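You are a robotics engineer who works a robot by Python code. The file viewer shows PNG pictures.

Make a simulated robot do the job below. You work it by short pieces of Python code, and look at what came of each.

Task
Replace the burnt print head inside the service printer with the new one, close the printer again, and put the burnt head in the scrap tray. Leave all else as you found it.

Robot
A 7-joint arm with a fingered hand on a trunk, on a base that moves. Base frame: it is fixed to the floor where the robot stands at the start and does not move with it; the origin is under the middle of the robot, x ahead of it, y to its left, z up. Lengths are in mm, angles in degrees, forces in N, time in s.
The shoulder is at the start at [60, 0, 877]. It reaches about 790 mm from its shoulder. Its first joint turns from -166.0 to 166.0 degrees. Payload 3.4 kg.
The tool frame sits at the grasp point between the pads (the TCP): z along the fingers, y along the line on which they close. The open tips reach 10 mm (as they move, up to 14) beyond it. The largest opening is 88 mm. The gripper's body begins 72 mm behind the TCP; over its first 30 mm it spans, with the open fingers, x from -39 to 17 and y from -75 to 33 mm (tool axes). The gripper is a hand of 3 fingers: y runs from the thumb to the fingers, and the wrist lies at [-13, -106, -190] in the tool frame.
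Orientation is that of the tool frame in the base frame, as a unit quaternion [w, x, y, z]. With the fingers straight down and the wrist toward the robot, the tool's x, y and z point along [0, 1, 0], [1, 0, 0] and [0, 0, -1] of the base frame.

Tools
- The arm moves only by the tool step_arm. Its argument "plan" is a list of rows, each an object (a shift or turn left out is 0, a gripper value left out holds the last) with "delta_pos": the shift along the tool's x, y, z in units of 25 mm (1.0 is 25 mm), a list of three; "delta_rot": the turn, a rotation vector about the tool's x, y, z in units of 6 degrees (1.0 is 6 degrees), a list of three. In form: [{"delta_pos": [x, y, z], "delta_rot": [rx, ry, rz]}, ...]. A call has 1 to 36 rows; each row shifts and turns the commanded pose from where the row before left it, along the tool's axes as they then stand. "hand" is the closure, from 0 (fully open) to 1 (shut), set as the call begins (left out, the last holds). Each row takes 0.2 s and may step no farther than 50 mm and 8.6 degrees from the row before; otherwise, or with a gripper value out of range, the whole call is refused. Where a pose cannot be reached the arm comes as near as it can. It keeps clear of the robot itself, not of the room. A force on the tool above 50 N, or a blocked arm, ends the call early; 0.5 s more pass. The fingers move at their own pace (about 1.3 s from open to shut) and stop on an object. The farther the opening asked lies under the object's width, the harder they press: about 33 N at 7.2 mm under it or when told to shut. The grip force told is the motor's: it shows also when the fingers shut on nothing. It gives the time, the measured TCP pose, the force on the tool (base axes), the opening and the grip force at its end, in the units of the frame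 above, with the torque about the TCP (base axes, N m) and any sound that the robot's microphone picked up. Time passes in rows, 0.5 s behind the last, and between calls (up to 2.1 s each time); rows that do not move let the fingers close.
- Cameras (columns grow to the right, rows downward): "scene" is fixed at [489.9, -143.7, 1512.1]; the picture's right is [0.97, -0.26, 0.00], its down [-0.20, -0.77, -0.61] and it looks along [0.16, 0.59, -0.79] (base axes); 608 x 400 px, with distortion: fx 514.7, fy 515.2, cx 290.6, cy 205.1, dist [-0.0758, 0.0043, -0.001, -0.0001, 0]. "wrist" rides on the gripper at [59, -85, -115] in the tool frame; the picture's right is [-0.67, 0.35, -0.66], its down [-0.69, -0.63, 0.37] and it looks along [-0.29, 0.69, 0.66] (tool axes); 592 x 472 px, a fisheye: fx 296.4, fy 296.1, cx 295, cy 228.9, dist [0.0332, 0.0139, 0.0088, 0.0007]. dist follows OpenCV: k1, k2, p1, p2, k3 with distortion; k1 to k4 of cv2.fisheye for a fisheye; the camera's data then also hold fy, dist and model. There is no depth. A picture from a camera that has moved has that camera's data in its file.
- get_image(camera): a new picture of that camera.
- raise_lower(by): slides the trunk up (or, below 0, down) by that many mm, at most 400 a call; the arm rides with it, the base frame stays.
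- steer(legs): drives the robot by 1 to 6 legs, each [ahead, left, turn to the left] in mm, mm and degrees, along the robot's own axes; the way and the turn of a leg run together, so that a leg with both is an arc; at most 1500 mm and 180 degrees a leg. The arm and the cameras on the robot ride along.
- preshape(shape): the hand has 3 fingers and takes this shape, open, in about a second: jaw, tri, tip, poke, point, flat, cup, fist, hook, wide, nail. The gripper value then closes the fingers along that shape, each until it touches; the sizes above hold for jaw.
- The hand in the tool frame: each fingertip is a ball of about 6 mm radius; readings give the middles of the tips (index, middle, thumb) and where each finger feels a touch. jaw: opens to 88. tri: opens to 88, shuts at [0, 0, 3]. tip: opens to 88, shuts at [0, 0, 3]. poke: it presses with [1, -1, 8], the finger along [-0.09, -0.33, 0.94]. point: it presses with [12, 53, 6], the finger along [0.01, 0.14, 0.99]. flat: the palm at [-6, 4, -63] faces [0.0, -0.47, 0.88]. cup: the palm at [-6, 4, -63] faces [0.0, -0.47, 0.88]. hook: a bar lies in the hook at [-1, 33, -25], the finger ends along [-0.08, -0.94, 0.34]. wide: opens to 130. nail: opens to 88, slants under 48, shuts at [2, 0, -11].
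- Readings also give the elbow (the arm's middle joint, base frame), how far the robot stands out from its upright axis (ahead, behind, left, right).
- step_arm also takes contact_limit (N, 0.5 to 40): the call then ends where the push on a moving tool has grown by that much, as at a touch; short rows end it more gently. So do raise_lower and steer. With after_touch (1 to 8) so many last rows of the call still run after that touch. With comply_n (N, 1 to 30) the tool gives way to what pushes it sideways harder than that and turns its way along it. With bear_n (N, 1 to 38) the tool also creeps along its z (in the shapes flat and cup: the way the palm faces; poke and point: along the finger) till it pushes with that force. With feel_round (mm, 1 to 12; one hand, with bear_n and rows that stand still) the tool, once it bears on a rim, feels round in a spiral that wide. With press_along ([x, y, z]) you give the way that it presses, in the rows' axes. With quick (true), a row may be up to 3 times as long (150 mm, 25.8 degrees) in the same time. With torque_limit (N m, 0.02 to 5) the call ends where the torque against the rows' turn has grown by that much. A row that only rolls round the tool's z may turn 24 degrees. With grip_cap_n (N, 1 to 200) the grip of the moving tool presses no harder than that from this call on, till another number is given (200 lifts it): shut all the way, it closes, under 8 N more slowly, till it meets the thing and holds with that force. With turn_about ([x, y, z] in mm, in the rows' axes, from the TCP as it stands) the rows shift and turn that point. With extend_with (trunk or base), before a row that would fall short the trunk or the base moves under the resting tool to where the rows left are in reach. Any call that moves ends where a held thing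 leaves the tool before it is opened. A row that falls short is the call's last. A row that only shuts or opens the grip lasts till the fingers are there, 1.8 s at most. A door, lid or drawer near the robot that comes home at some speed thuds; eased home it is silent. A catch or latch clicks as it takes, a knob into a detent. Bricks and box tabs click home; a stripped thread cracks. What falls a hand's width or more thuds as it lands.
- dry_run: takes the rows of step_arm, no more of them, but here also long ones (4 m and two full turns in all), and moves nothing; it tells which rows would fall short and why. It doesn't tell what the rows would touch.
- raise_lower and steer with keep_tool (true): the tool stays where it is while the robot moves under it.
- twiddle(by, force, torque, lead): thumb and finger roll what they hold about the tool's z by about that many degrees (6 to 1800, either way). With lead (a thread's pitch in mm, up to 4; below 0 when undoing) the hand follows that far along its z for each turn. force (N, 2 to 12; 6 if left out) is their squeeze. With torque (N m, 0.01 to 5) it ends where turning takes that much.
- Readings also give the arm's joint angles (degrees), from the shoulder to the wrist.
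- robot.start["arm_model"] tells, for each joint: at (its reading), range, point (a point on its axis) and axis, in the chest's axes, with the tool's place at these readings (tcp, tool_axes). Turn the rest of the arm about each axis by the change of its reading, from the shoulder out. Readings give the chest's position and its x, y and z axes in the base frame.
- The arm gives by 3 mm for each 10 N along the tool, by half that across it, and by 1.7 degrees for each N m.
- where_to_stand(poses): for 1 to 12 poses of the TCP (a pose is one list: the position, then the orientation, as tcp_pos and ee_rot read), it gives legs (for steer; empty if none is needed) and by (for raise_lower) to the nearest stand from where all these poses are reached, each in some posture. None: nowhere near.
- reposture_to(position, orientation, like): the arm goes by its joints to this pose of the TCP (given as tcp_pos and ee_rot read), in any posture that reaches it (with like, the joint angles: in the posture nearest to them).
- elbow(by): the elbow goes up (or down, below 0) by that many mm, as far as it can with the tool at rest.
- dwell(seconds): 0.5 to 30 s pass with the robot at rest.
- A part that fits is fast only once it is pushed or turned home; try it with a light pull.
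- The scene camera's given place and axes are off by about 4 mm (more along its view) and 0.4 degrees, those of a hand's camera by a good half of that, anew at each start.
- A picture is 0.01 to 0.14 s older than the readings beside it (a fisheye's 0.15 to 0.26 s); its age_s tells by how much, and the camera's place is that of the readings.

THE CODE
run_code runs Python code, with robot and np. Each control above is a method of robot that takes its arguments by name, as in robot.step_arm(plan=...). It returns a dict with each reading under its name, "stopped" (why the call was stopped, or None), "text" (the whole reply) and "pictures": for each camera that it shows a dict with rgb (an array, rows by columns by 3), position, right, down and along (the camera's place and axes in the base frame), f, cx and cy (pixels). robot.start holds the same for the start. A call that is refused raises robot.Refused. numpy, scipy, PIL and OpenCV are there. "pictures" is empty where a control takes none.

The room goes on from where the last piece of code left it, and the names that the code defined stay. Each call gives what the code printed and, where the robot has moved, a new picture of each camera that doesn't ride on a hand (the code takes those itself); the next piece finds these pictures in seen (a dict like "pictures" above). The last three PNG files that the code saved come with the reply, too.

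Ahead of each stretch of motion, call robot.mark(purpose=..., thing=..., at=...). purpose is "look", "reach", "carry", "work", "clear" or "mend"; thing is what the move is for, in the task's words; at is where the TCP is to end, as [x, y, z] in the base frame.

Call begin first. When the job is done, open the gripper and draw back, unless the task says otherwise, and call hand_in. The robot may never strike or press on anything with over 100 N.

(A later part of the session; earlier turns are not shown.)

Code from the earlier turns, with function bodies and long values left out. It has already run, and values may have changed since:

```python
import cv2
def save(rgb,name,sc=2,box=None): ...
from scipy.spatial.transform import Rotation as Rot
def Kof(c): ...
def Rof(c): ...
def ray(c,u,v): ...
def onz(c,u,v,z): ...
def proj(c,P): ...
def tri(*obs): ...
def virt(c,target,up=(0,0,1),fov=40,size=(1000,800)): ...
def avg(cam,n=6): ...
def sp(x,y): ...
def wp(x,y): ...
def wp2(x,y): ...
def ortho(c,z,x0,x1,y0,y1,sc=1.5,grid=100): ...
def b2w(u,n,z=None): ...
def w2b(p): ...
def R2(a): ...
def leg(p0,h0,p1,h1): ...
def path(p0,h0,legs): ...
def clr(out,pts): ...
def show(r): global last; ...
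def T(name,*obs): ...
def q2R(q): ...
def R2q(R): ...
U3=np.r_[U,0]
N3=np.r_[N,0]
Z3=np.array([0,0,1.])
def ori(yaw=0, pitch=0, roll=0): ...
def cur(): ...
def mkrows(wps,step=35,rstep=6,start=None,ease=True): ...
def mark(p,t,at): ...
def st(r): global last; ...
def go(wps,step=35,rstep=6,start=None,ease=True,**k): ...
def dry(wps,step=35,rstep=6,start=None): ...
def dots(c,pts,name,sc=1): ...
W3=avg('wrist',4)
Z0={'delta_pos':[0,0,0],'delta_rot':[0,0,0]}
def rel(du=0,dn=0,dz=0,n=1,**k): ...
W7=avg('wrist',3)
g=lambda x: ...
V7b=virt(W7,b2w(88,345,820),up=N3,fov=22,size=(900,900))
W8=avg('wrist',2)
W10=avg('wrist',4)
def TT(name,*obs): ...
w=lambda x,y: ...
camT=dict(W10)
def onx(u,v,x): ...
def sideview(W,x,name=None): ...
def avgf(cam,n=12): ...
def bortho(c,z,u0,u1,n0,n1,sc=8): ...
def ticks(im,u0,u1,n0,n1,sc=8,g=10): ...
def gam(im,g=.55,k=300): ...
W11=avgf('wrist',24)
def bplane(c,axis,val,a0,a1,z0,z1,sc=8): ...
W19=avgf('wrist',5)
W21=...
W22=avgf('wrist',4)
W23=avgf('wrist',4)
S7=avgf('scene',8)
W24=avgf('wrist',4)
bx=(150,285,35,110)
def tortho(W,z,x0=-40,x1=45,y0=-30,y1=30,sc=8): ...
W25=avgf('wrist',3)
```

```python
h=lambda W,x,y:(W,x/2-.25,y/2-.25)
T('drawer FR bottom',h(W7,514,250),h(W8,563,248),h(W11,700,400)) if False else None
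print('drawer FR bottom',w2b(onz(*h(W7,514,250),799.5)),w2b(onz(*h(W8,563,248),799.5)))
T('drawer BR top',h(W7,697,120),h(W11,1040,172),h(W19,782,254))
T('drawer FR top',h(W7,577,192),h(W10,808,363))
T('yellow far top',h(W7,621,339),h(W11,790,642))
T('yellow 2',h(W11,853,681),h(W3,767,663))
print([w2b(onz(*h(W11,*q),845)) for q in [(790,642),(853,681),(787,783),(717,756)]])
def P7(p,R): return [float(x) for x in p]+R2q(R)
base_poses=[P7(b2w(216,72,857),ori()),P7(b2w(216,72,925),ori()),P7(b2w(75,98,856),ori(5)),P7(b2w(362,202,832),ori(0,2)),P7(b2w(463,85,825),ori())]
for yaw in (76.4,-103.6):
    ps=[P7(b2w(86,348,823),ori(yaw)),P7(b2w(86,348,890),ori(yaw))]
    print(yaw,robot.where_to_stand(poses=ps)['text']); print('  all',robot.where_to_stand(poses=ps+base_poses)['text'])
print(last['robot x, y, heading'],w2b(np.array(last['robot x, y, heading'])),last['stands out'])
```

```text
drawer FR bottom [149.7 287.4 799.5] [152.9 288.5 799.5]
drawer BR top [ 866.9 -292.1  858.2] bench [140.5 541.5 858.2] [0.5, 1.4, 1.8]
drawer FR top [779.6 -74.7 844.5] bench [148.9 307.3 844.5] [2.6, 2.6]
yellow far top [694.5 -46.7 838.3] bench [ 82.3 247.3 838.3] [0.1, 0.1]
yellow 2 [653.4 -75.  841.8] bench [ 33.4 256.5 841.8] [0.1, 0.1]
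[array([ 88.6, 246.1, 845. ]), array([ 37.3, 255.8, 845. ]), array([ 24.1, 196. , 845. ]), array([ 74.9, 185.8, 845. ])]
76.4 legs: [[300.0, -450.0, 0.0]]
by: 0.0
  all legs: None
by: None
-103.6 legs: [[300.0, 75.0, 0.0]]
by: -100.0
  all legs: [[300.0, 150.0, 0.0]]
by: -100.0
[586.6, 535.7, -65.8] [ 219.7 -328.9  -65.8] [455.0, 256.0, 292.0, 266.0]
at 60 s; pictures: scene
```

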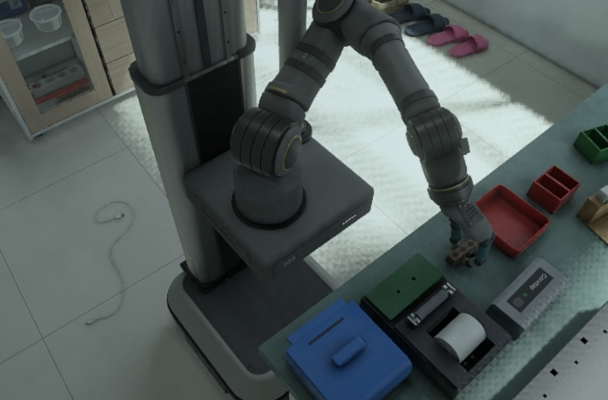

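```python
print('chest corners',[w2b(onz(S7,*q,z)) for q in [(373,190),(274,244)] for z in (680,720)])
def dtest(shift,yaw,roll=0):
    s=shift[0]*U3+shift[1]*N3
    w=[(b2w(348,80,900),ori()),(b2w(86,340,900)-s,ori(yaw,0,roll)),(b2w(86,348,823)-s,ori(yaw,0,roll)),(b2w(86,348,900)-s,ori(yaw,0,roll)),(b2w(215,72,900)-s,ori(0,0,roll)),(b2w(215,72,857)-s,ori(0,0,roll))]
    p0,R0=cur();rows=[]
    for p,R in w:
        rows.append({'delta_pos':[float(x) for x in R0.inv().apply(p-p0)/25],'delta_rot':[float(x) for x in (R0.inv()*R).as_rotvec(degrees=True)/6]});p0,R0=p,R
    print(shift,yaw,roll,robot.dry_run(plan=rows)['text'].split('\nfingertips')[0])
for sh in [(-150,60),(-200,60),(-150,80),(-220,70)]: dtest(sh,76.4)
dtest((0,80),-103.6)
for ro in (-30,30): dtest((0,0),76.4,ro);dtest((0,0),-103.6,ro)
am=robot.start['arm_model'];Pt=np.array(am['point']);Ax=np.array(am['axis']);Ax/=np.linalg.norm(Ax,axis=1)[:,None]
def fk(q):
    Rr=Rot.identity();t=np.zeros(3);pts=[]
    for i in range(7):
        Ri=Rot.from_rotvec(Ax[i]*np.radians(q[i]-am['at'][i])); pts.append(Rr.apply(Pt[i])+t)
        t=Rr.apply(Pt[i]-Ri.apply(Pt[i]))+t;Rr=Rr*Ri
    return Rr.apply(am['tcp'])+t,Rr*Rot.from_matrix(np.array(am['tool_axes']).T),pts
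for e in (2,10,20,30,40):
    q=list(am['at']);q[3]=e;pts=fk(q)[2];print(e,np.linalg.norm(pts[5]-pts[1]))
```

```text
chest corners [array([ 417.2, -170.8,  680. ]), array([ 390.2, -150.5,  720. ]), array([ 173.4, -193.8,  680. ]), array([ 158.2, -172.3,  720. ])]
(-150, 60) 76.4 0 would fall short: row 2, 3, 4, 5, 6 (row 2: joint 1 at its end (1 is at the shoulder); short by 20.0 mm and 7.0 degrees; another posture of the arm reaches the last pose; with extend_with the robot looks for a place from which the rows are in reach)
(-200, 60) 76.4 0 would fall short: row 2, 3, 4, 5, 6 (row 2: joint 1 at its end (1 is at the shoulder); short by 10.0 mm and 4.0 degrees; another posture of the arm reaches the last pose; with extend_with the robot looks for a place from which the rows are in reach)
(-150, 80) 76.4 0 would fall short: row 2, 3, 4, 5, 6 (row 2: joint 1 at its end (1 is at the shoulder); short by 7.0 mm and 2.0 degrees; another posture of the arm reaches the last pose; with extend_with the robot looks for a place from which the rows are in reach)
(-220, 70) 76.4 0 would fall short: row 4, 5, 6 (row 4: joint 1 at its end (1 is at the shoulder); short by 18.0 mm and 0.0 degrees; another posture of the arm reaches the last pose; with extend_with the robot looks for a place from which the rows are in reach)
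(0, 80) -103.6 0 would fall short: row 2, 3, 4, 5, 6 (row 2: joint 1 at its end (1 is at the shoulder); short by 12.0 mm and 4.0 degrees; the last pose is in reach with the trunk moved by -100.0 mm; with extend_with the robot looks for a place from which the rows are in reach)
(0, 0) 76.4 -30 would fall short: row 2, 3, 4, 5 (row 2: joint 1 at its end (1 is at the shoulder); short by 54.0 mm and 12.0 degrees; another posture of the arm reaches the last pose; with extend_with the robot looks for a place from which the rows are in reach)
(0, 0) -103.6 -30 would fall short: row 2, 3, 4, 5 (row 2: joint 1 at its end (1 is at the shoulder); short by 134.0 mm and 39.0 degrees; another posture of the arm reaches the last pose; with extend_with the robot looks for a place from which the rows are in reach)
(0, 0) 76.4 30 would fall short: row 2, 3, 4, 5 (row 2: joint 1 at its end (1 is at the shoulder); short by 157.0 mm and 34.0 degrees; another posture of the arm reaches the last pose; with extend_with the robot looks for a place from which the rows are in reach)
(0, 0) -103.6 30 every row is in reach
2 572.0977314820459
10 574.7947547488451
20 574.257512758024
30 569.3829513503082
40 560.2090314347815
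at 60 s; pictures: scene
```

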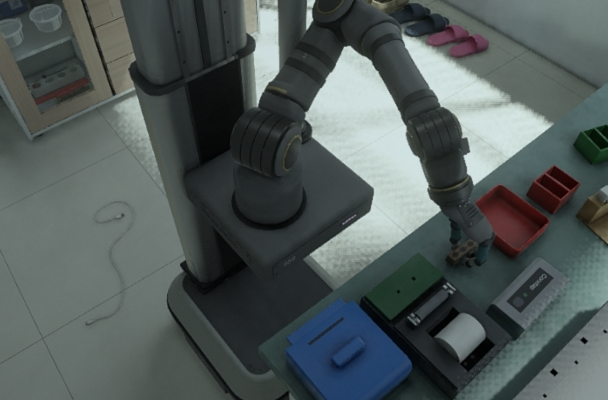

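```python
bpos=np.array(last['robot x, y, heading'][:2]); bh=last['robot x, y, heading'][2]
def dtest2(bu,bn,turn,yaw,roll=0,extra=True):
    nb=b2w(bu,bn); Rt=Rot.from_euler('z',-turn,degrees=True)
    def tf(p,R): return np.r_[bpos,0]+Rt.apply(p-np.r_[nb,0]),Rt*R
    w=[(b2w(348,80,905),ori())]+[tf(*x) for x in [(b2w(86,340,900),ori(yaw,0,roll)),(b2w(86,348,823),ori(yaw,0,roll)),(b2w(86,348,900),ori(yaw,0,roll)),(b2w(215,72,900),ori(0,0,roll)),(b2w(215,72,857),ori(0,0,roll)),(b2w(215,72,900),ori()),(b2w(362,202,900),ori()),(b2w(362,202,832),ori()),(b2w(215,72,930),ori()),(b2w(75,98,900),ori()),(b2w(75,98,855),ori()),(b2w(215,160,965),ori()),(b2w(215,160,892),ori()),(b2w(348,80,900),ori()),(b2w(348,80,812),ori()),(b2w(463,85,815),ori())]]
    p0,R0=cur();rows=[]
    for p,R in w:
        rows.append({'delta_pos':[float(x) for x in R0.inv().apply(p-p0)/25],'delta_rot':[float(x) for x in (R0.inv()*R).as_rotvec(degrees=True)/6]});p0,R0=p,R
    lg=leg(bpos,bh,nb,bh+turn); o=path(bpos,bh,[lg])
    print((bu,bn,turn,yaw,roll),'leg clr',clr(o,[(566,120)]),robot.dry_run(plan=rows)['text'].split('\nfingertips')[0][:170])
for a in [(150,-260,-35),(150,-260,-25),(120,-270,-25),(120,-270,-15),(170,-255,-30),(100,-280,-20),(60,-290,-10)]: dtest2(*a,76.4)
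for a in [(220,-270,0),(220,-270,-10),(220,-260,-20)]: dtest2(*a,-103.6,15); dtest2(*a,76.4,-15)
dtest2(219.7,-328.9,0,-103.6,25)
```

```text
(150, -260, -35, 76.4, 0) leg clr 71 would fall short: row 2, 3, 4, 17 (row 2: the arm is stretched; short by 13.0 mm and 7.0 degrees; another posture of the arm reaches the last pose; with extend_with the r
(150, -260, -25, 76.4, 0) leg clr 79 would fall short: row 2, 3, 4 (row 2: joint 1 at its end (1 is at the shoulder); short by 10.0 mm and 5.0 degrees; another posture of the arm reaches the last pose; with 
(120, -270, -25, 76.4, 0) leg clr 76 would fall short: row 2, 3, 4, 17 (row 2: the arm is stretched; short by 12.0 mm and 6.0 degrees; another posture of the arm reaches the last pose; with extend_with the r
(120, -270, -15, 76.4, 0) leg clr 80 would fall short: row 2, 3, 4, 5, 6, 7, 8, 9, 10, 15, 16, 17 (row 2: joint 1 at its end (1 is at the shoulder); short by 13.0 mm and 6.0 degrees; another posture of the a
(170, -255, -30, 76.4, 0) leg clr 82 would fall short: row 2, 3, 4 (row 2: the arm is stretched; short by 11.0 mm and 6.0 degrees; another posture of the arm reaches the last pose; with extend_with the robot
(100, -280, -20, 76.4, 0) leg clr 82 would fall short: row 2, 3, 4 (row 2: joint 1 at its end (1 is at the shoulder); short by 15.0 mm and 7.0 degrees; another posture of the arm reaches the last pose; with 
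(60, -290, -10, 76.4, 0) leg clr 88 would fall short: row 2, 3, 4, 5, 6, 7, 8, 10, 15, 16, 17 (row 2: joint 1 at its end (1 is at the shoulder); short by 18.0 mm and 7.0 degrees; another posture of the arm 
(220, -270, 0, -103.6, 15) leg clr 67 would fall short: row 16, 17 (row 16: the arm would meet the robot's body; short by 60.0 mm and 0.0 degrees; another posture of the arm reaches the last pose; with extend
(220, -270, 0, 76.4, -15) leg clr 67 would fall short: row 2, 3, 4, 5, 16, 17 (row 2: joint 1 at its end (1 is at the shoulder); short by 52.0 mm and 12.0 degrees; another posture of the arm reaches the last
(220, -270, -10, -103.6, 15) leg clr 95 would fall short: row 15, 16, 17 (row 15: the arm would meet the robot's body; short by 67.0 mm and 0.0 degrees; another posture of the arm reaches the last pose; with ex
(220, -270, -10, 76.4, -15) leg clr 95 would fall short: row 2, 3, 4, 15, 16, 17 (row 2: joint 1 at its end (1 is at the shoulder); short by 23.0 mm and 7.0 degrees; another posture of the arm reaches the last
(220, -260, -20, -103.6, 15) leg clr 103 would fall short: row 5, 10, 15, 16, 17 (row 5: the arm would meet the robot's body; short by 82.0 mm and 28.0 degrees; another posture of the arm reaches the last pose; 
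(220, -260, -20, 76.4, -15) leg clr 103 would fall short: row 4, 5, 6, 7, 10, 15, 16, 17 (row 4: joint 1 at its end (1 is at the shoulder); short by 9.0 mm and 0.0 degrees; another posture of the arm reaches th
(219.7, -328.9, 0, -103.6, 25) leg clr 126 would fall short: row 2, 4, 15 (row 2: joint 1 at its end (1 is at the shoulder); short by 6.0 mm and 2.0 degrees; another posture of the arm reaches the last pose; with
at 60 s; pictures: scene
```

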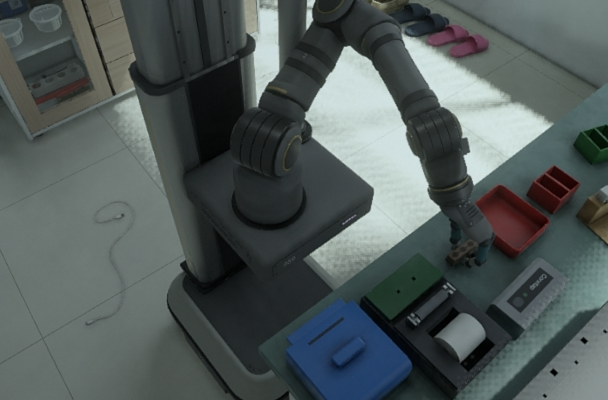

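```python
wpa=[(b2w(348,82,858),ori(0,0,0)),(b2w(300,135,905),ori(-22,0,8)),(b2w(190,235,915),ori(-68,0,24)),(b2w(100,322,890),ori(-103.6,0,30))]
rows=mkrows(wpa,32,7);print(len(rows));d=robot.dry_run(plan=rows)['text'];print(d)
for ro in (24,26,28):
    print(ro,robot.dry_run(plan=mkrows(wpa+[(b2w(86,348,850),ori(-103.6,0,ro)),(b2w(86,348,823),ori(-103.6,0,ro))],45,8.3,ease=False))['text'].split('\n')[0])
if d.startswith('every'):
    mark('clear','burnt print head',cur()[0])
    st(robot.step_arm(plan=[Z0],hand=0.6))
    W26=avgf('wrist',2)
    mark('reach','new print head',b2w(86,348,824))
    st(robot.step_arm(plan=rows))
    W27=avgf('wrist',6); save(W27['rgb'].astype(np.uint8),'w.png',2)
    V27=virt(W27,b2w(86,348,822),up=Z3,fov=40,size=(1200,900)); save(V27['rgb'].clip(0,255).astype(np.uint8),'v.png',1)
```

```text
18
every row is in reach
fingertips at the last pose, as now bent (base frame): [[730.0, -115.0, 890.0], [729.0, -102.0, 882.0], [753.0, -107.0, 887.0]]
24 every row is in reach
26 every row is in reach
28 every row is in reach
t 61.8 stopped None bench [348.8  81.4 818.4] rot [ 0.1  0.1 -0. ] F(u,n,z) [ 0.6 -0.1 -0.4] T [-0.02, -0.01, 0.0] w 34.2 ff 0.0 q [68.6, -59.9, 69.0, 131.2, 72.0, 51.4, -30.2] elbow [ 431.8 -321.4 1019. ] trunk [-350.0, 240.0]
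    mean force: [-0.32, 0.0, 0.85] | fingertips: [[5.3, 24.4, 2.9], [-9.5, 23.8, 4.4], [0.0, -25.2, 3.3]] | joints allow a turn about the tool's z of: [170.0, 0.0]
t 66.8 stopped None bench [ 99.1 321.  889.5] rot [-27.2  21.2 101.1] F(u,n,z) [-0.1 -0.7  0.6] T [-0.03, -0.02, 0.03] w 34.6 ff 0.1 q [147.8, -72.1, 84.4, 54.7, 45.3, 71.7, 90.4] elbow [322.9 -41.  961.6] trunk [-350.0, 240.0]
    fingertips: [[5.3, 24.4, 2.9], [-9.5, 23.8, 4.4], [0.0, -25.2, 3.3]] | joints allow a turn about the tool's z of: [10.0, -70.0]
at 67 s; pictures: scene, w.png, v.png
```

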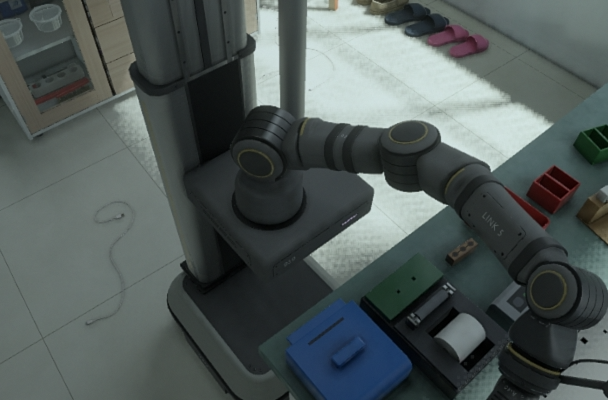

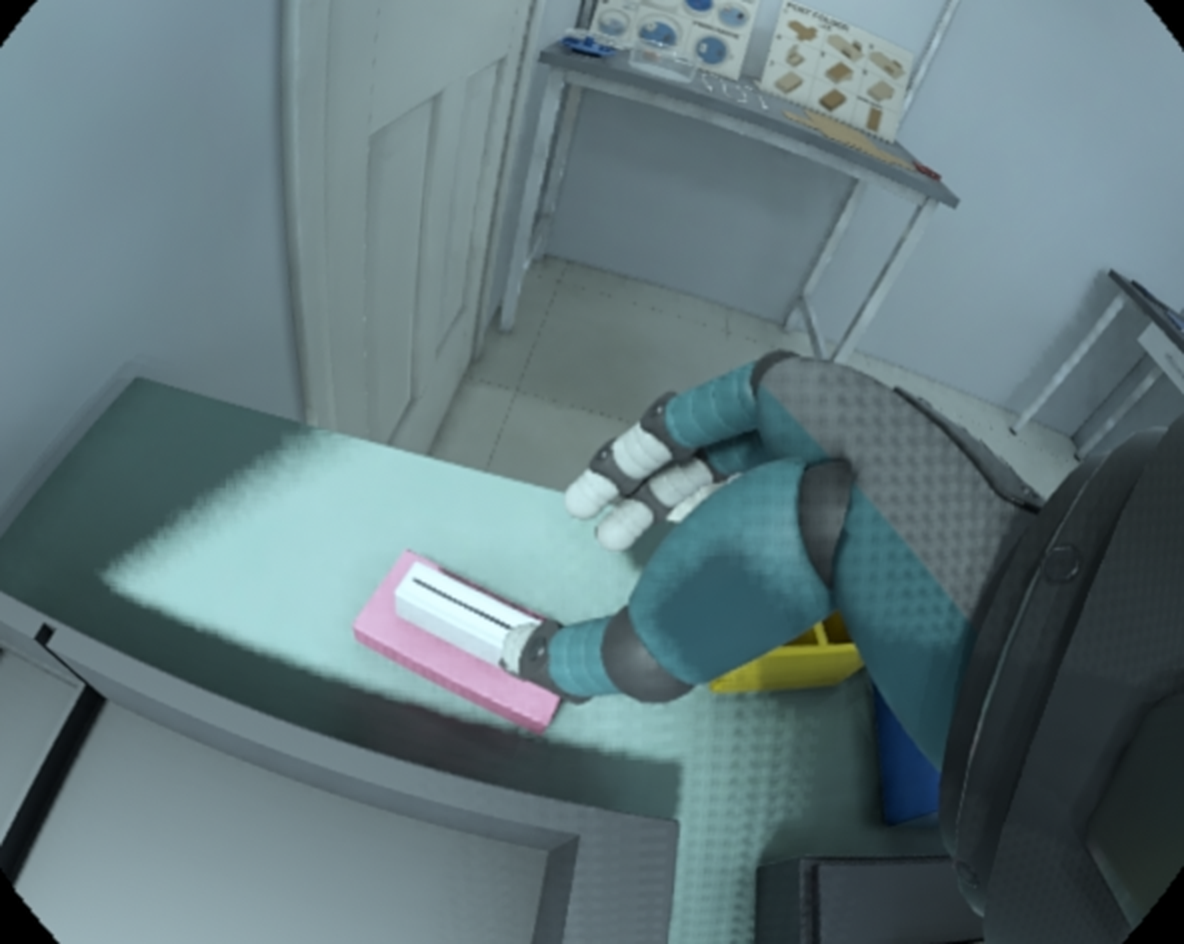

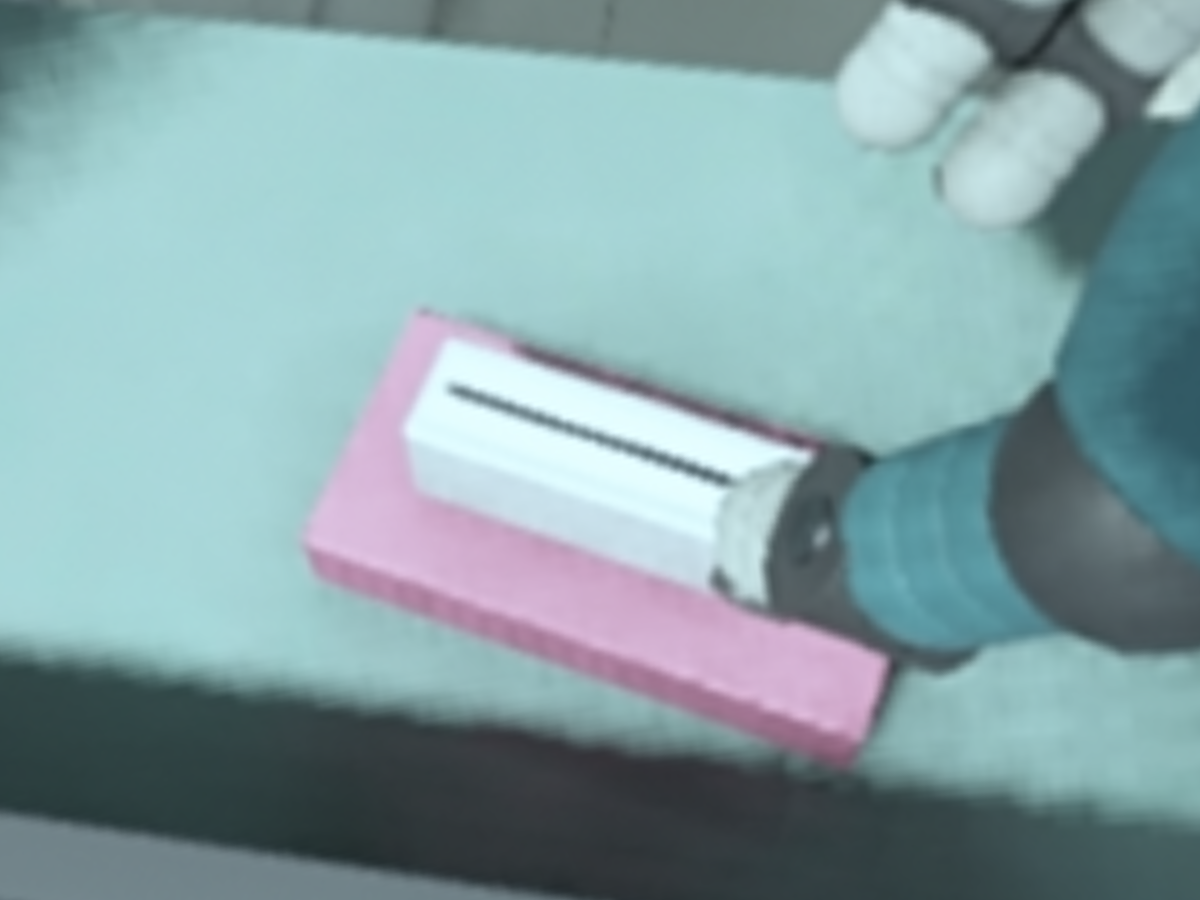

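```python
T('top far-left',(V27,404,430),(V7b,475,311))
T('top far-right',(V27,447,338),(V7b,560,338))
T('line far',(V27,449,386),(V7b,515,330))
T('foam near-left top',(V27,854,735),(V7b,272,553))
T('foam far-left top',(V27,304,541),(V7b,410,356))
T('foam far-right top',(V27,421,312),(V7b,607,432))
bx=(50,130,300,400)
def bo(W,z,bx,sc=8): return ticks(np.clip(bortho(W,z,*bx,sc=sc),0,255),*bx,sc=sc)
W7f=dict(W7);W7f['rgb']=W7['rgb'].astype(np.float32)
save(np.hstack([bo(W27,830.5,bx),bo(W7f,830.5,bx)]),'v.png',1)
```

```text
top far-left [ 751.3 -159.   831.6] bench [ 88.8 372.9 831.6] [2.1, 2.1]
top far-right [ 736.6 -162.1  831.5] bench [ 74.1 369.9 831.5] [2.5, 2.5]
line far [ 743.1 -157.5  832. ] bench [ 81.9 368.2 832. ] [2.1, 2.1]
foam near-left top [751.  -91.7 812.9] bench [115.8 311.3 812.9] [2.1, 2.1]
foam far-left top [ 764.5 -168.7  813.3] bench [ 96.9 387.2 813.3] [3.2, 3.2]
foam far-right top [ 726.3 -175.5  812.5] bench [ 59.3 377.9 812.5] [2.2, 2.2]
at 67 s; pictures: v.png
```

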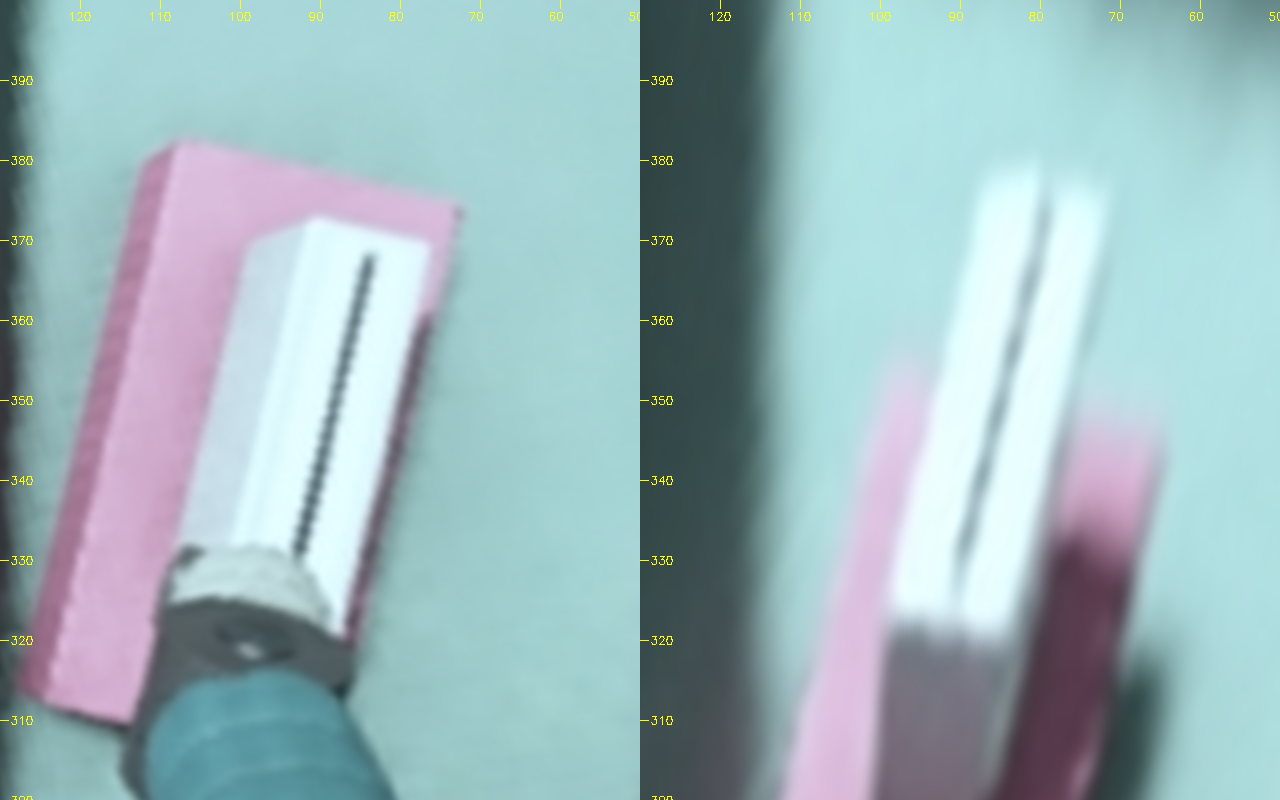

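```python
mark('reach','new print head',b2w(88,345,824))
go([(b2w(88.5,345,850),ori(-103.3,0,24))],step=12,rstep=3)
W28=avgf('wrist',6); save(W28['rgb'].astype(np.uint8),'w.png',2)
save(np.hstack([bo(W27,830.5,bx),bo(W28,830.5,bx)]),'v.png',1)
p,R=cur(); print([w2b(p+R.apply(t)) for t in last['fingertips']], w2b(W27['position']),w2b(W28['position']))
```

```text
t 68.4 stopped None bench [ 89.5 345.  849.1] rot [-21.9  17.  101.6] F(u,n,z) [0.3 0.1 0.3] T [-0.01, -0.05, -0.03] w 34.6 ff 0.1 q [163.8, -75.5, 88.7, 30.4, 46.4, 80.5, 95.7] elbow [253.6 -17.4 944.1] trunk [-350.0, 240.0]
    fingertips: [[5.3, 24.4, 2.9], [-9.5, 23.8, 4.4], [0.0, -25.2, 3.3]] | joints allow a turn about the tool's z of: [0.0, -70.0]
[array([ 64.4, 345.2, 848.7]), array([ 67.9, 332.8, 841.3]), array([113.7, 352.2, 846. ])] [ 186.1  335.3 1017.2] [171.9 370.9 977.4]
at 68 s; pictures: scene, w.png, v.png
```

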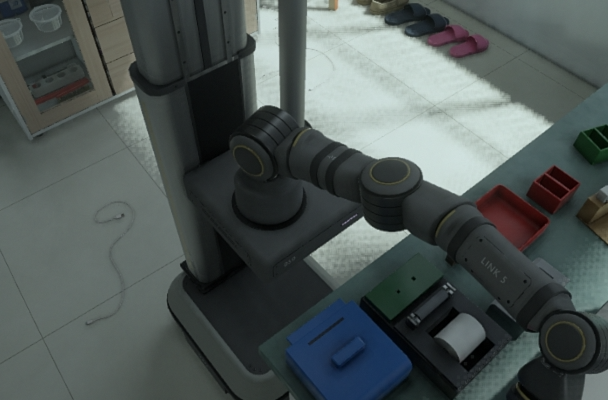

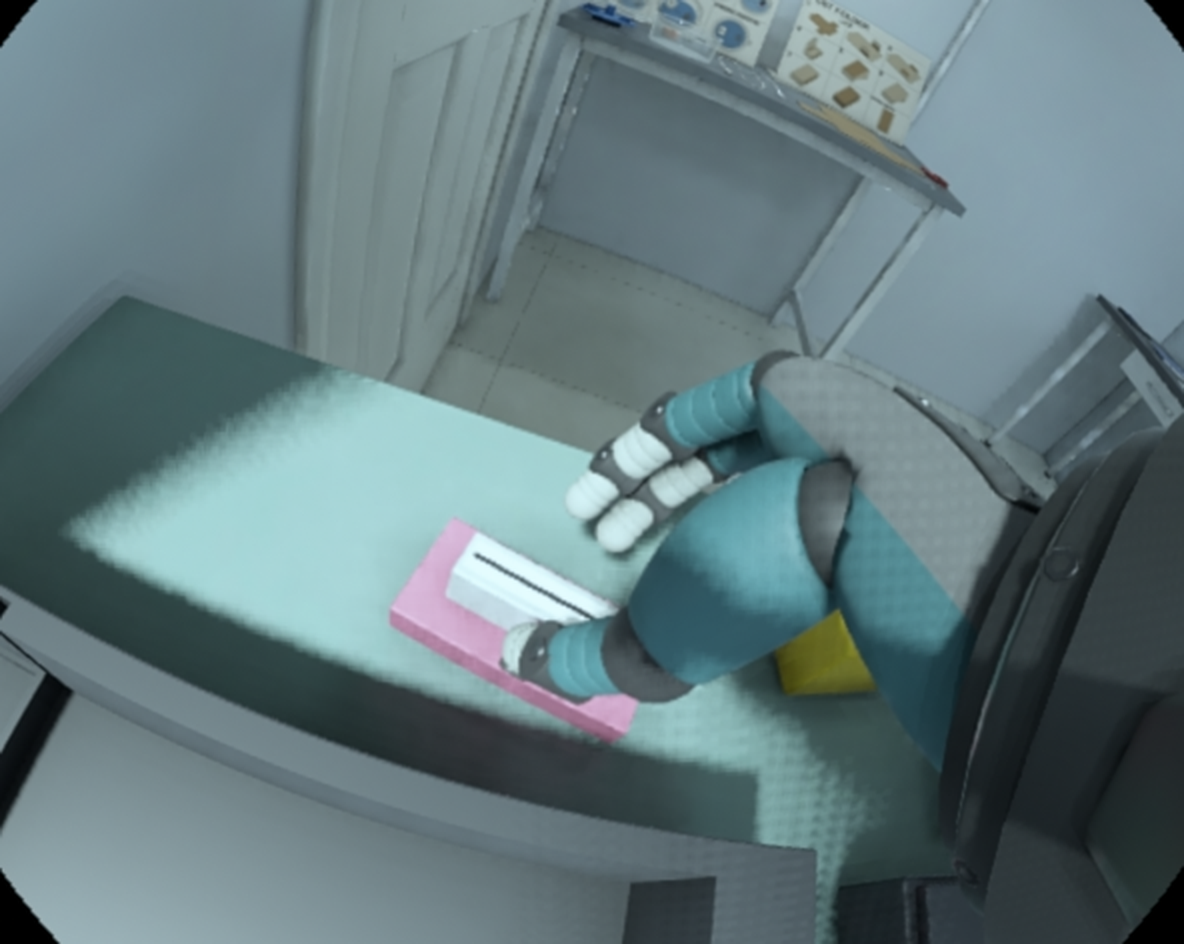

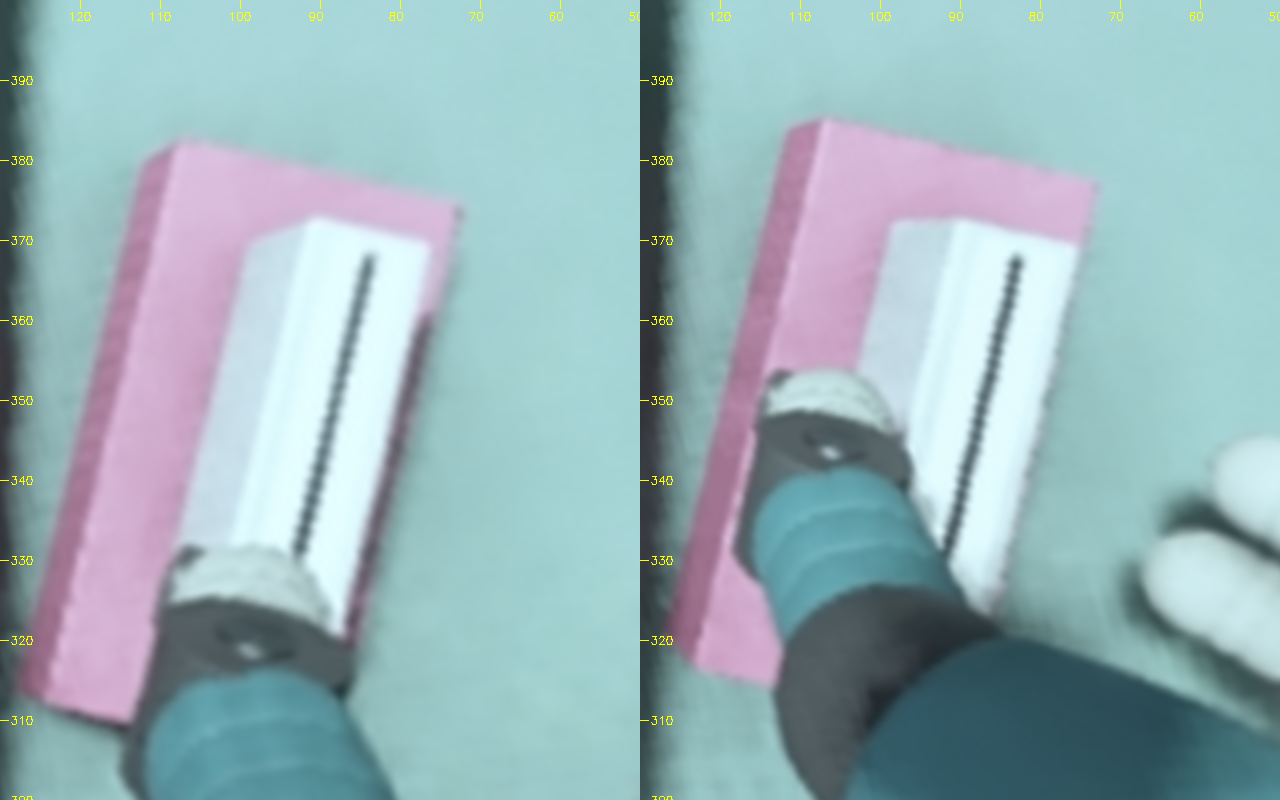

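```python
w_=[(b2w(89,345.5,827),ori(-103.3,0,24))]
d=robot.dry_run(plan=mkrows(w_,6,ease=False))['text'];print(d)
if d.startswith('every'):
    r=go(w_,step=6,ease=False,contact_limit=3)
    W29=avgf('wrist',4); p,R=cur(); print([w2b(p+R.apply(t)) for t in last['fingertips']])
    if not r['stopped']:
        mark('work','new print head',b2w(89,345,827))
        st(robot.step_arm(plan=[Z0]*2,hand=1.0,grip_cap_n=9))
W30=avgf('wrist',6); save(W30['rgb'].astype(np.uint8),'w.png',2); new_pose=cur()
save(np.hstack([bo(W29,830.5,bx),bo(W30,830.5,bx)]),'v.png',1)
p,R=cur(); print([w2b(p+R.apply(t)) for t in last['fingertips']])
```

```text
every row is in reach
fingertips at the last pose, as now bent (base frame): [[717.0, -145.0, 827.0], [715.0, -133.0, 821.0], [764.0, -131.0, 825.0]]
t 70.0 stopped None bench [ 88.6 346.4 827.9] rot [-21.3  16.9 101.7] F(u,n,z) [-0.4 -0.3  0. ] T [0.0, -0.02, -0.03] w 34.6 ff 0.1 q [161.9, -77.4, 89.3, 34.3, 46.9, 77.9, 95.3] elbow [266.3 -14.3 933.1] trunk [-350.0, 240.0]
    fingertips: [[5.3, 24.4, 2.9], [-9.5, 23.8, 4.4], [0.0, -25.2, 3.3]] | joints allow a turn about the tool's z of: [0.0, -70.0]
[array([ 63.4, 346.6, 827.4]), array([ 67. , 334.1, 820. ]), array([112.8, 353.5, 824.9])]
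t 71.7 stopped None bench [ 88.6 346.5 828. ] rot [-21.3  16.9 101.7] F(u,n,z) [ 0.8 -0.3 -0.6] T [0.01, -0.02, -0.04] w 16.3 ff 9.0 q [162.0, -77.4, 89.3, 34.3, 46.9, 77.9, 95.3] elbow [262.5 -19.1 934.3] trunk [-350.0, 240.0]
    mean force: [0.28, -0.07, 0.09] | fingertips: [[5.0, 12.1, 2.1], [-9.7, 15.6, 1.5], [-0.5, -10.9, 2.0]] | touch: [[5.4, 8.9, 3.0], -, [0.0, -7.1, 1.9]] | joints allow a turn about the tool's z of: [0.0, -70.0]
[array([ 75.6, 349. , 828.1]), array([ 75.4, 334.8, 822.7]), array([ 99.1, 349.4, 826. ])]
at 72 s; pictures: scene, w.png, v.png
```

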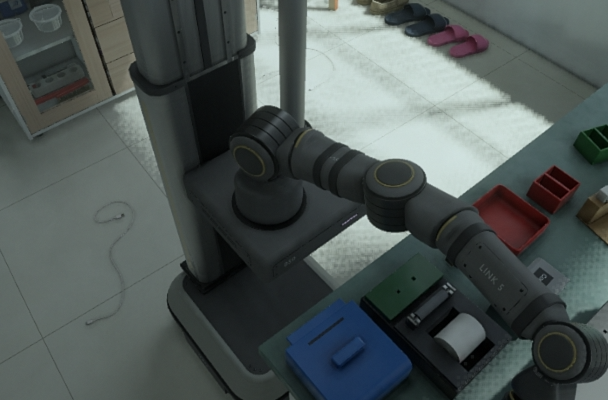

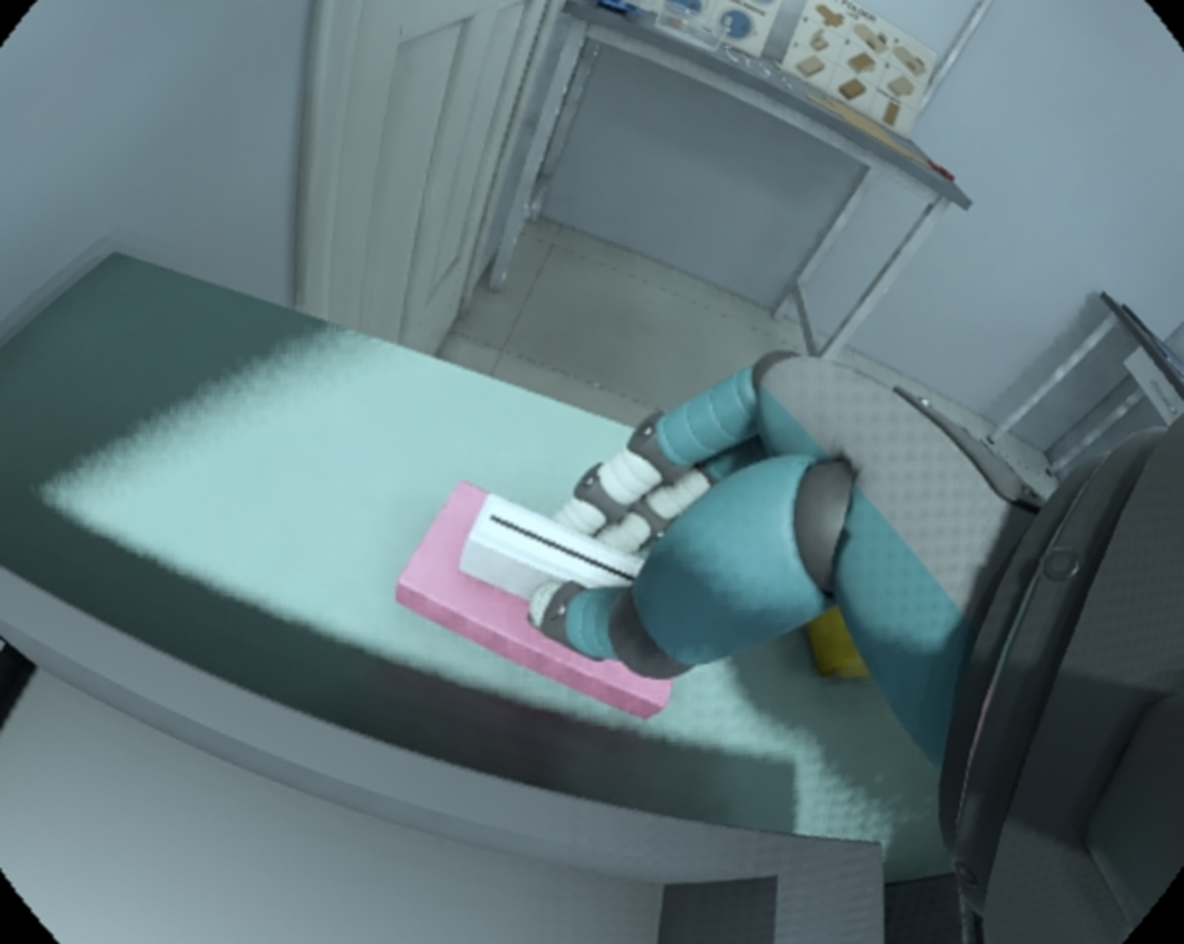

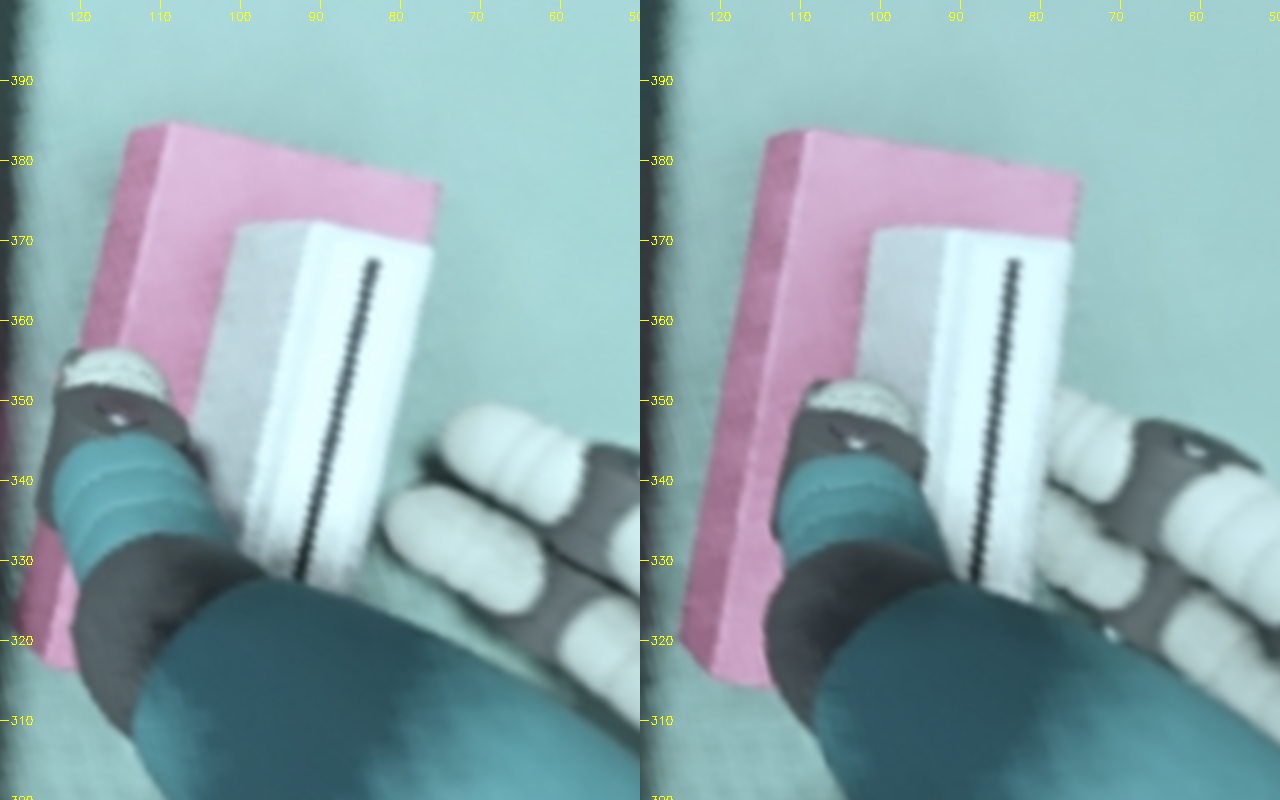

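```python
mark('carry','new print head',b2w(88.6,346,843))
rel(dz=15,n=5,contact_limit=6)
W31=avgf('wrist',6); save(W31['rgb'].astype(np.uint8),'w.png',2)
p,R=cur(); print([w2b(p+R.apply(t)) for t in last['fingertips']])
save(np.hstack([bo(W30,830.5,bx),bo(W31,830.5+p[2]-828,bx)]),'v.png',1)
```

```text
t 73.2 stopped None bench [ 88.  347.7 842.6] rot [-21.3  16.9 101.7] F(u,n,z) [-0.6 -0.4 -0.5] T [-0.04, -0.05, 0.04] w 16.0 ff 8.4 q [164.4, -76.0, 89.0, 29.9, 46.7, 80.4, 95.7] elbow [255.8 -17.7 942.3] trunk [-350.0, 240.0]
    fingertips: [[5.0, 12.1, 2.1], [-9.7, 15.6, 1.5], [-0.5, -10.9, 2.0]] | touch: [[4.9, 9.0, 3.0], -, [0.5, -6.5, 2.3]] | joints allow a turn about the tool's z of: [0.0, -70.0]
[array([ 75. , 350.1, 842.7]), array([ 74.7, 336. , 837.3]), array([ 98.5, 350.5, 840.6])]
at 73 s; pictures: scene, w.png, v.png
```

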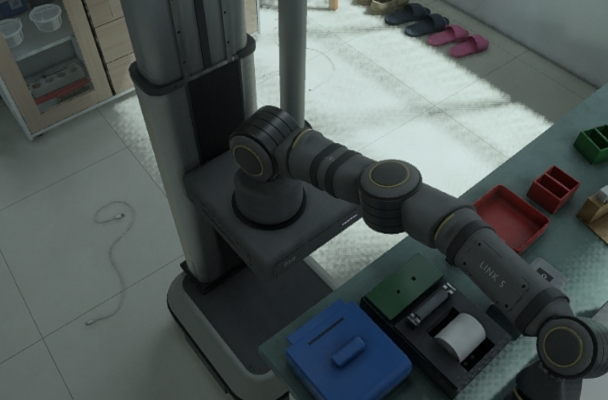

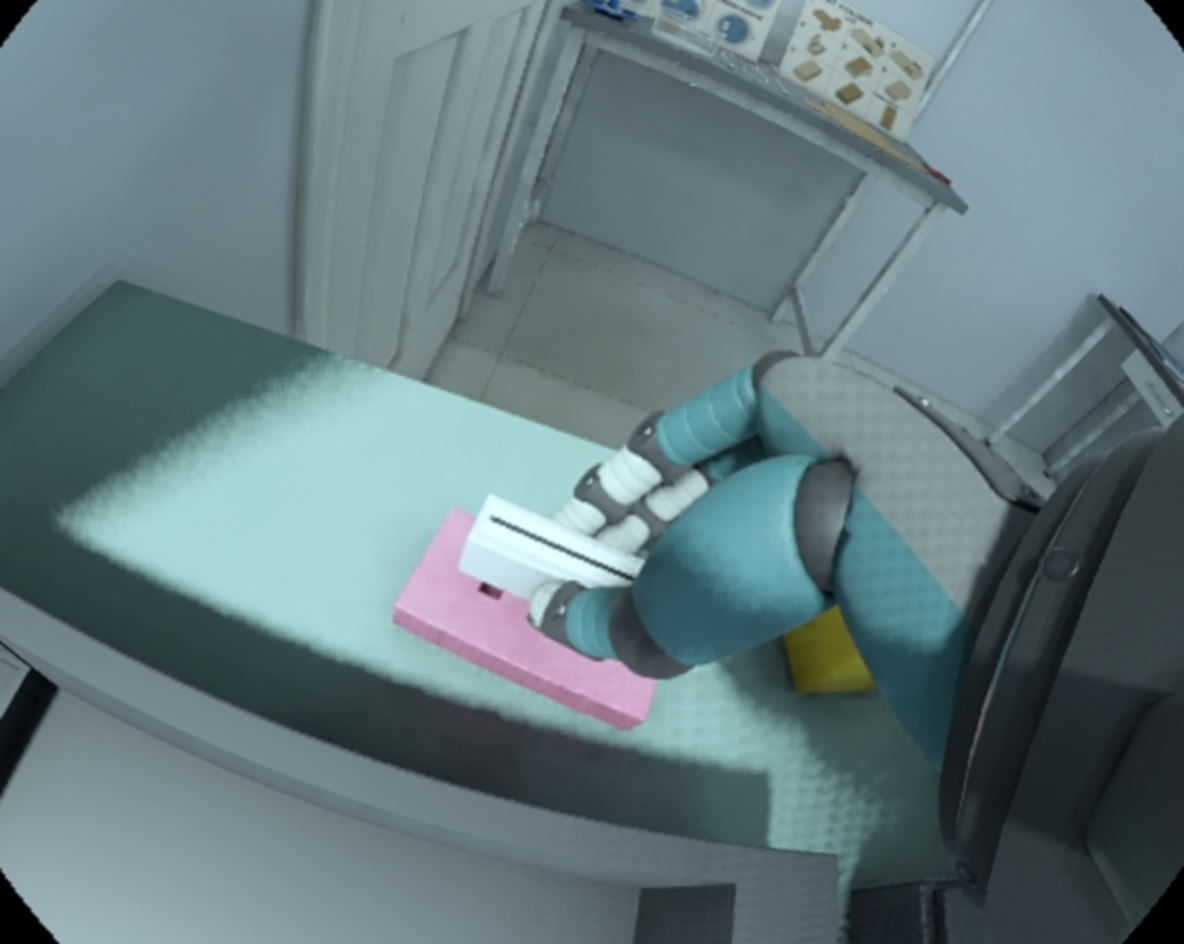

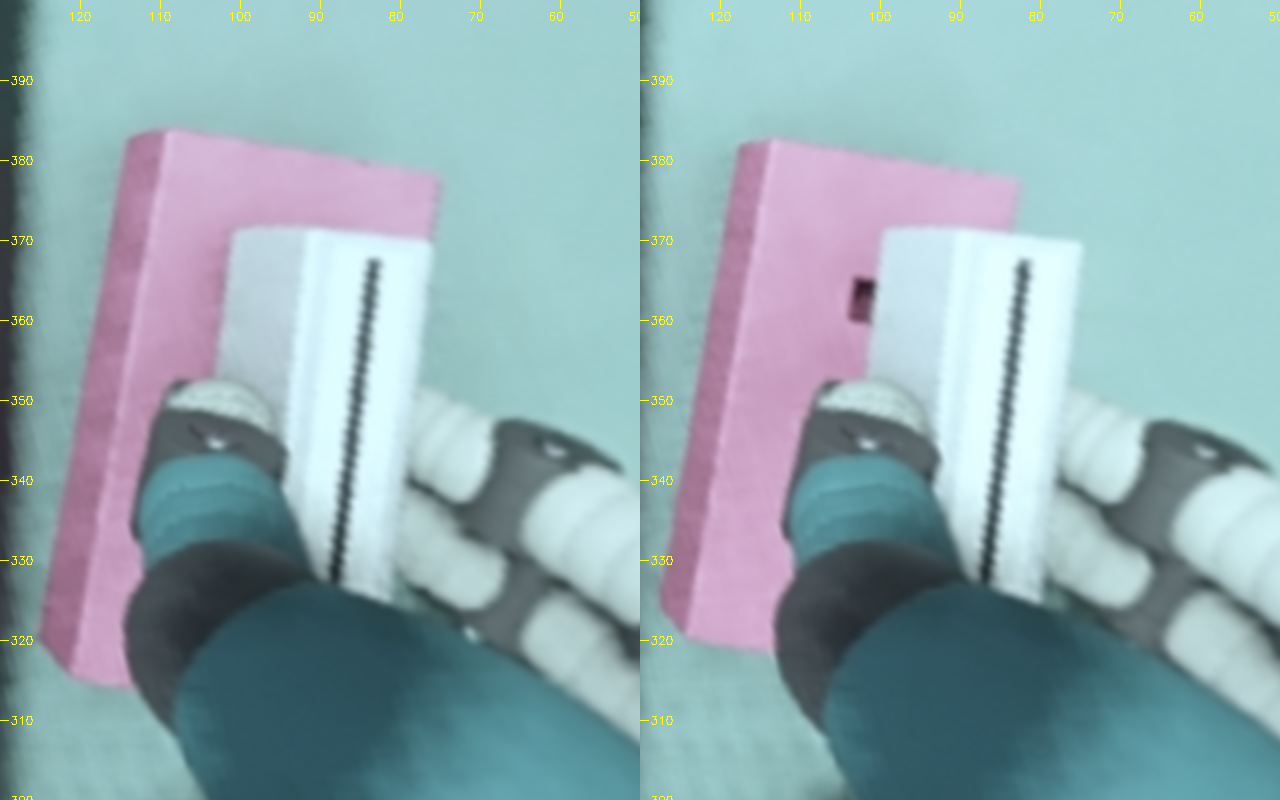

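```python
wpb=[(b2w(97,330,872),ori(-100,0,28)),(b2w(150,250,910),ori(-68,0,27)),(b2w(205,130,912),ori(-22,0,24)),(b2w(217.6,73,897),ori(-6.3,0,24)),(b2w(217.6,70.1,884),ori(-6.3,0,24))]
rows=mkrows(wpb,26,6);print(len(rows));d=robot.dry_run(plan=rows)['text'];print(d)
if d.startswith('every'):
    mark('carry','new print head',b2w(217.6,70.1,863))
    st(robot.step_arm(plan=rows))
    W32=avgf('wrist',8); save(W32['rgb'].astype(np.uint8),'w.png',2); S8=avgf('scene',8)
    bx=(160,280,35,115);p,R=cur()
    save(np.vstack([ticks(gam(bortho(W32,p[2]+2.5,*bx),.9,290),*bx),ticks(gam(bortho(W32,847.5,*bx),.9,290),*bx)]),'v.png',1)
    save(gam(virt(S8,b2w(215,72,870),up=N3,fov=10,size=(900,700))['rgb'],.8,400).astype(np.uint8),'v2.png',1)
```

```text
19
every row is in reach
fingertips at the last pose, as now bent (base frame): [[754.0, 162.0, 883.0], [743.0, 154.0, 878.0], [741.0, 182.0, 881.0]]
t 78.2 stopped None bench [214.4  69.2 882. ] rot [-1.1 23.8  5.9] F(u,n,z) [ 0.1  0.5 -0.3] T [-0.02, 0.0, 0.0] w 16.8 ff 9.3 q [61.5, -27.4, 33.5, 133.2, 61.0, 54.5, -43.5] elbow [ 309.6 -299.6 1122.6] trunk [-350.0, 240.0]
    fingertips: [[5.0, 12.1, 2.1], [-9.7, 15.6, 1.5], [-0.1, -11.2, 2.0]] | touch: [[4.2, 8.7, 2.9], -, [-0.2, -6.5, 2.1]] | joints allow a turn about the tool's z of: [150.0, -200.0]
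at 78 s; pictures: scene, w.png, v.png, v2.png
```

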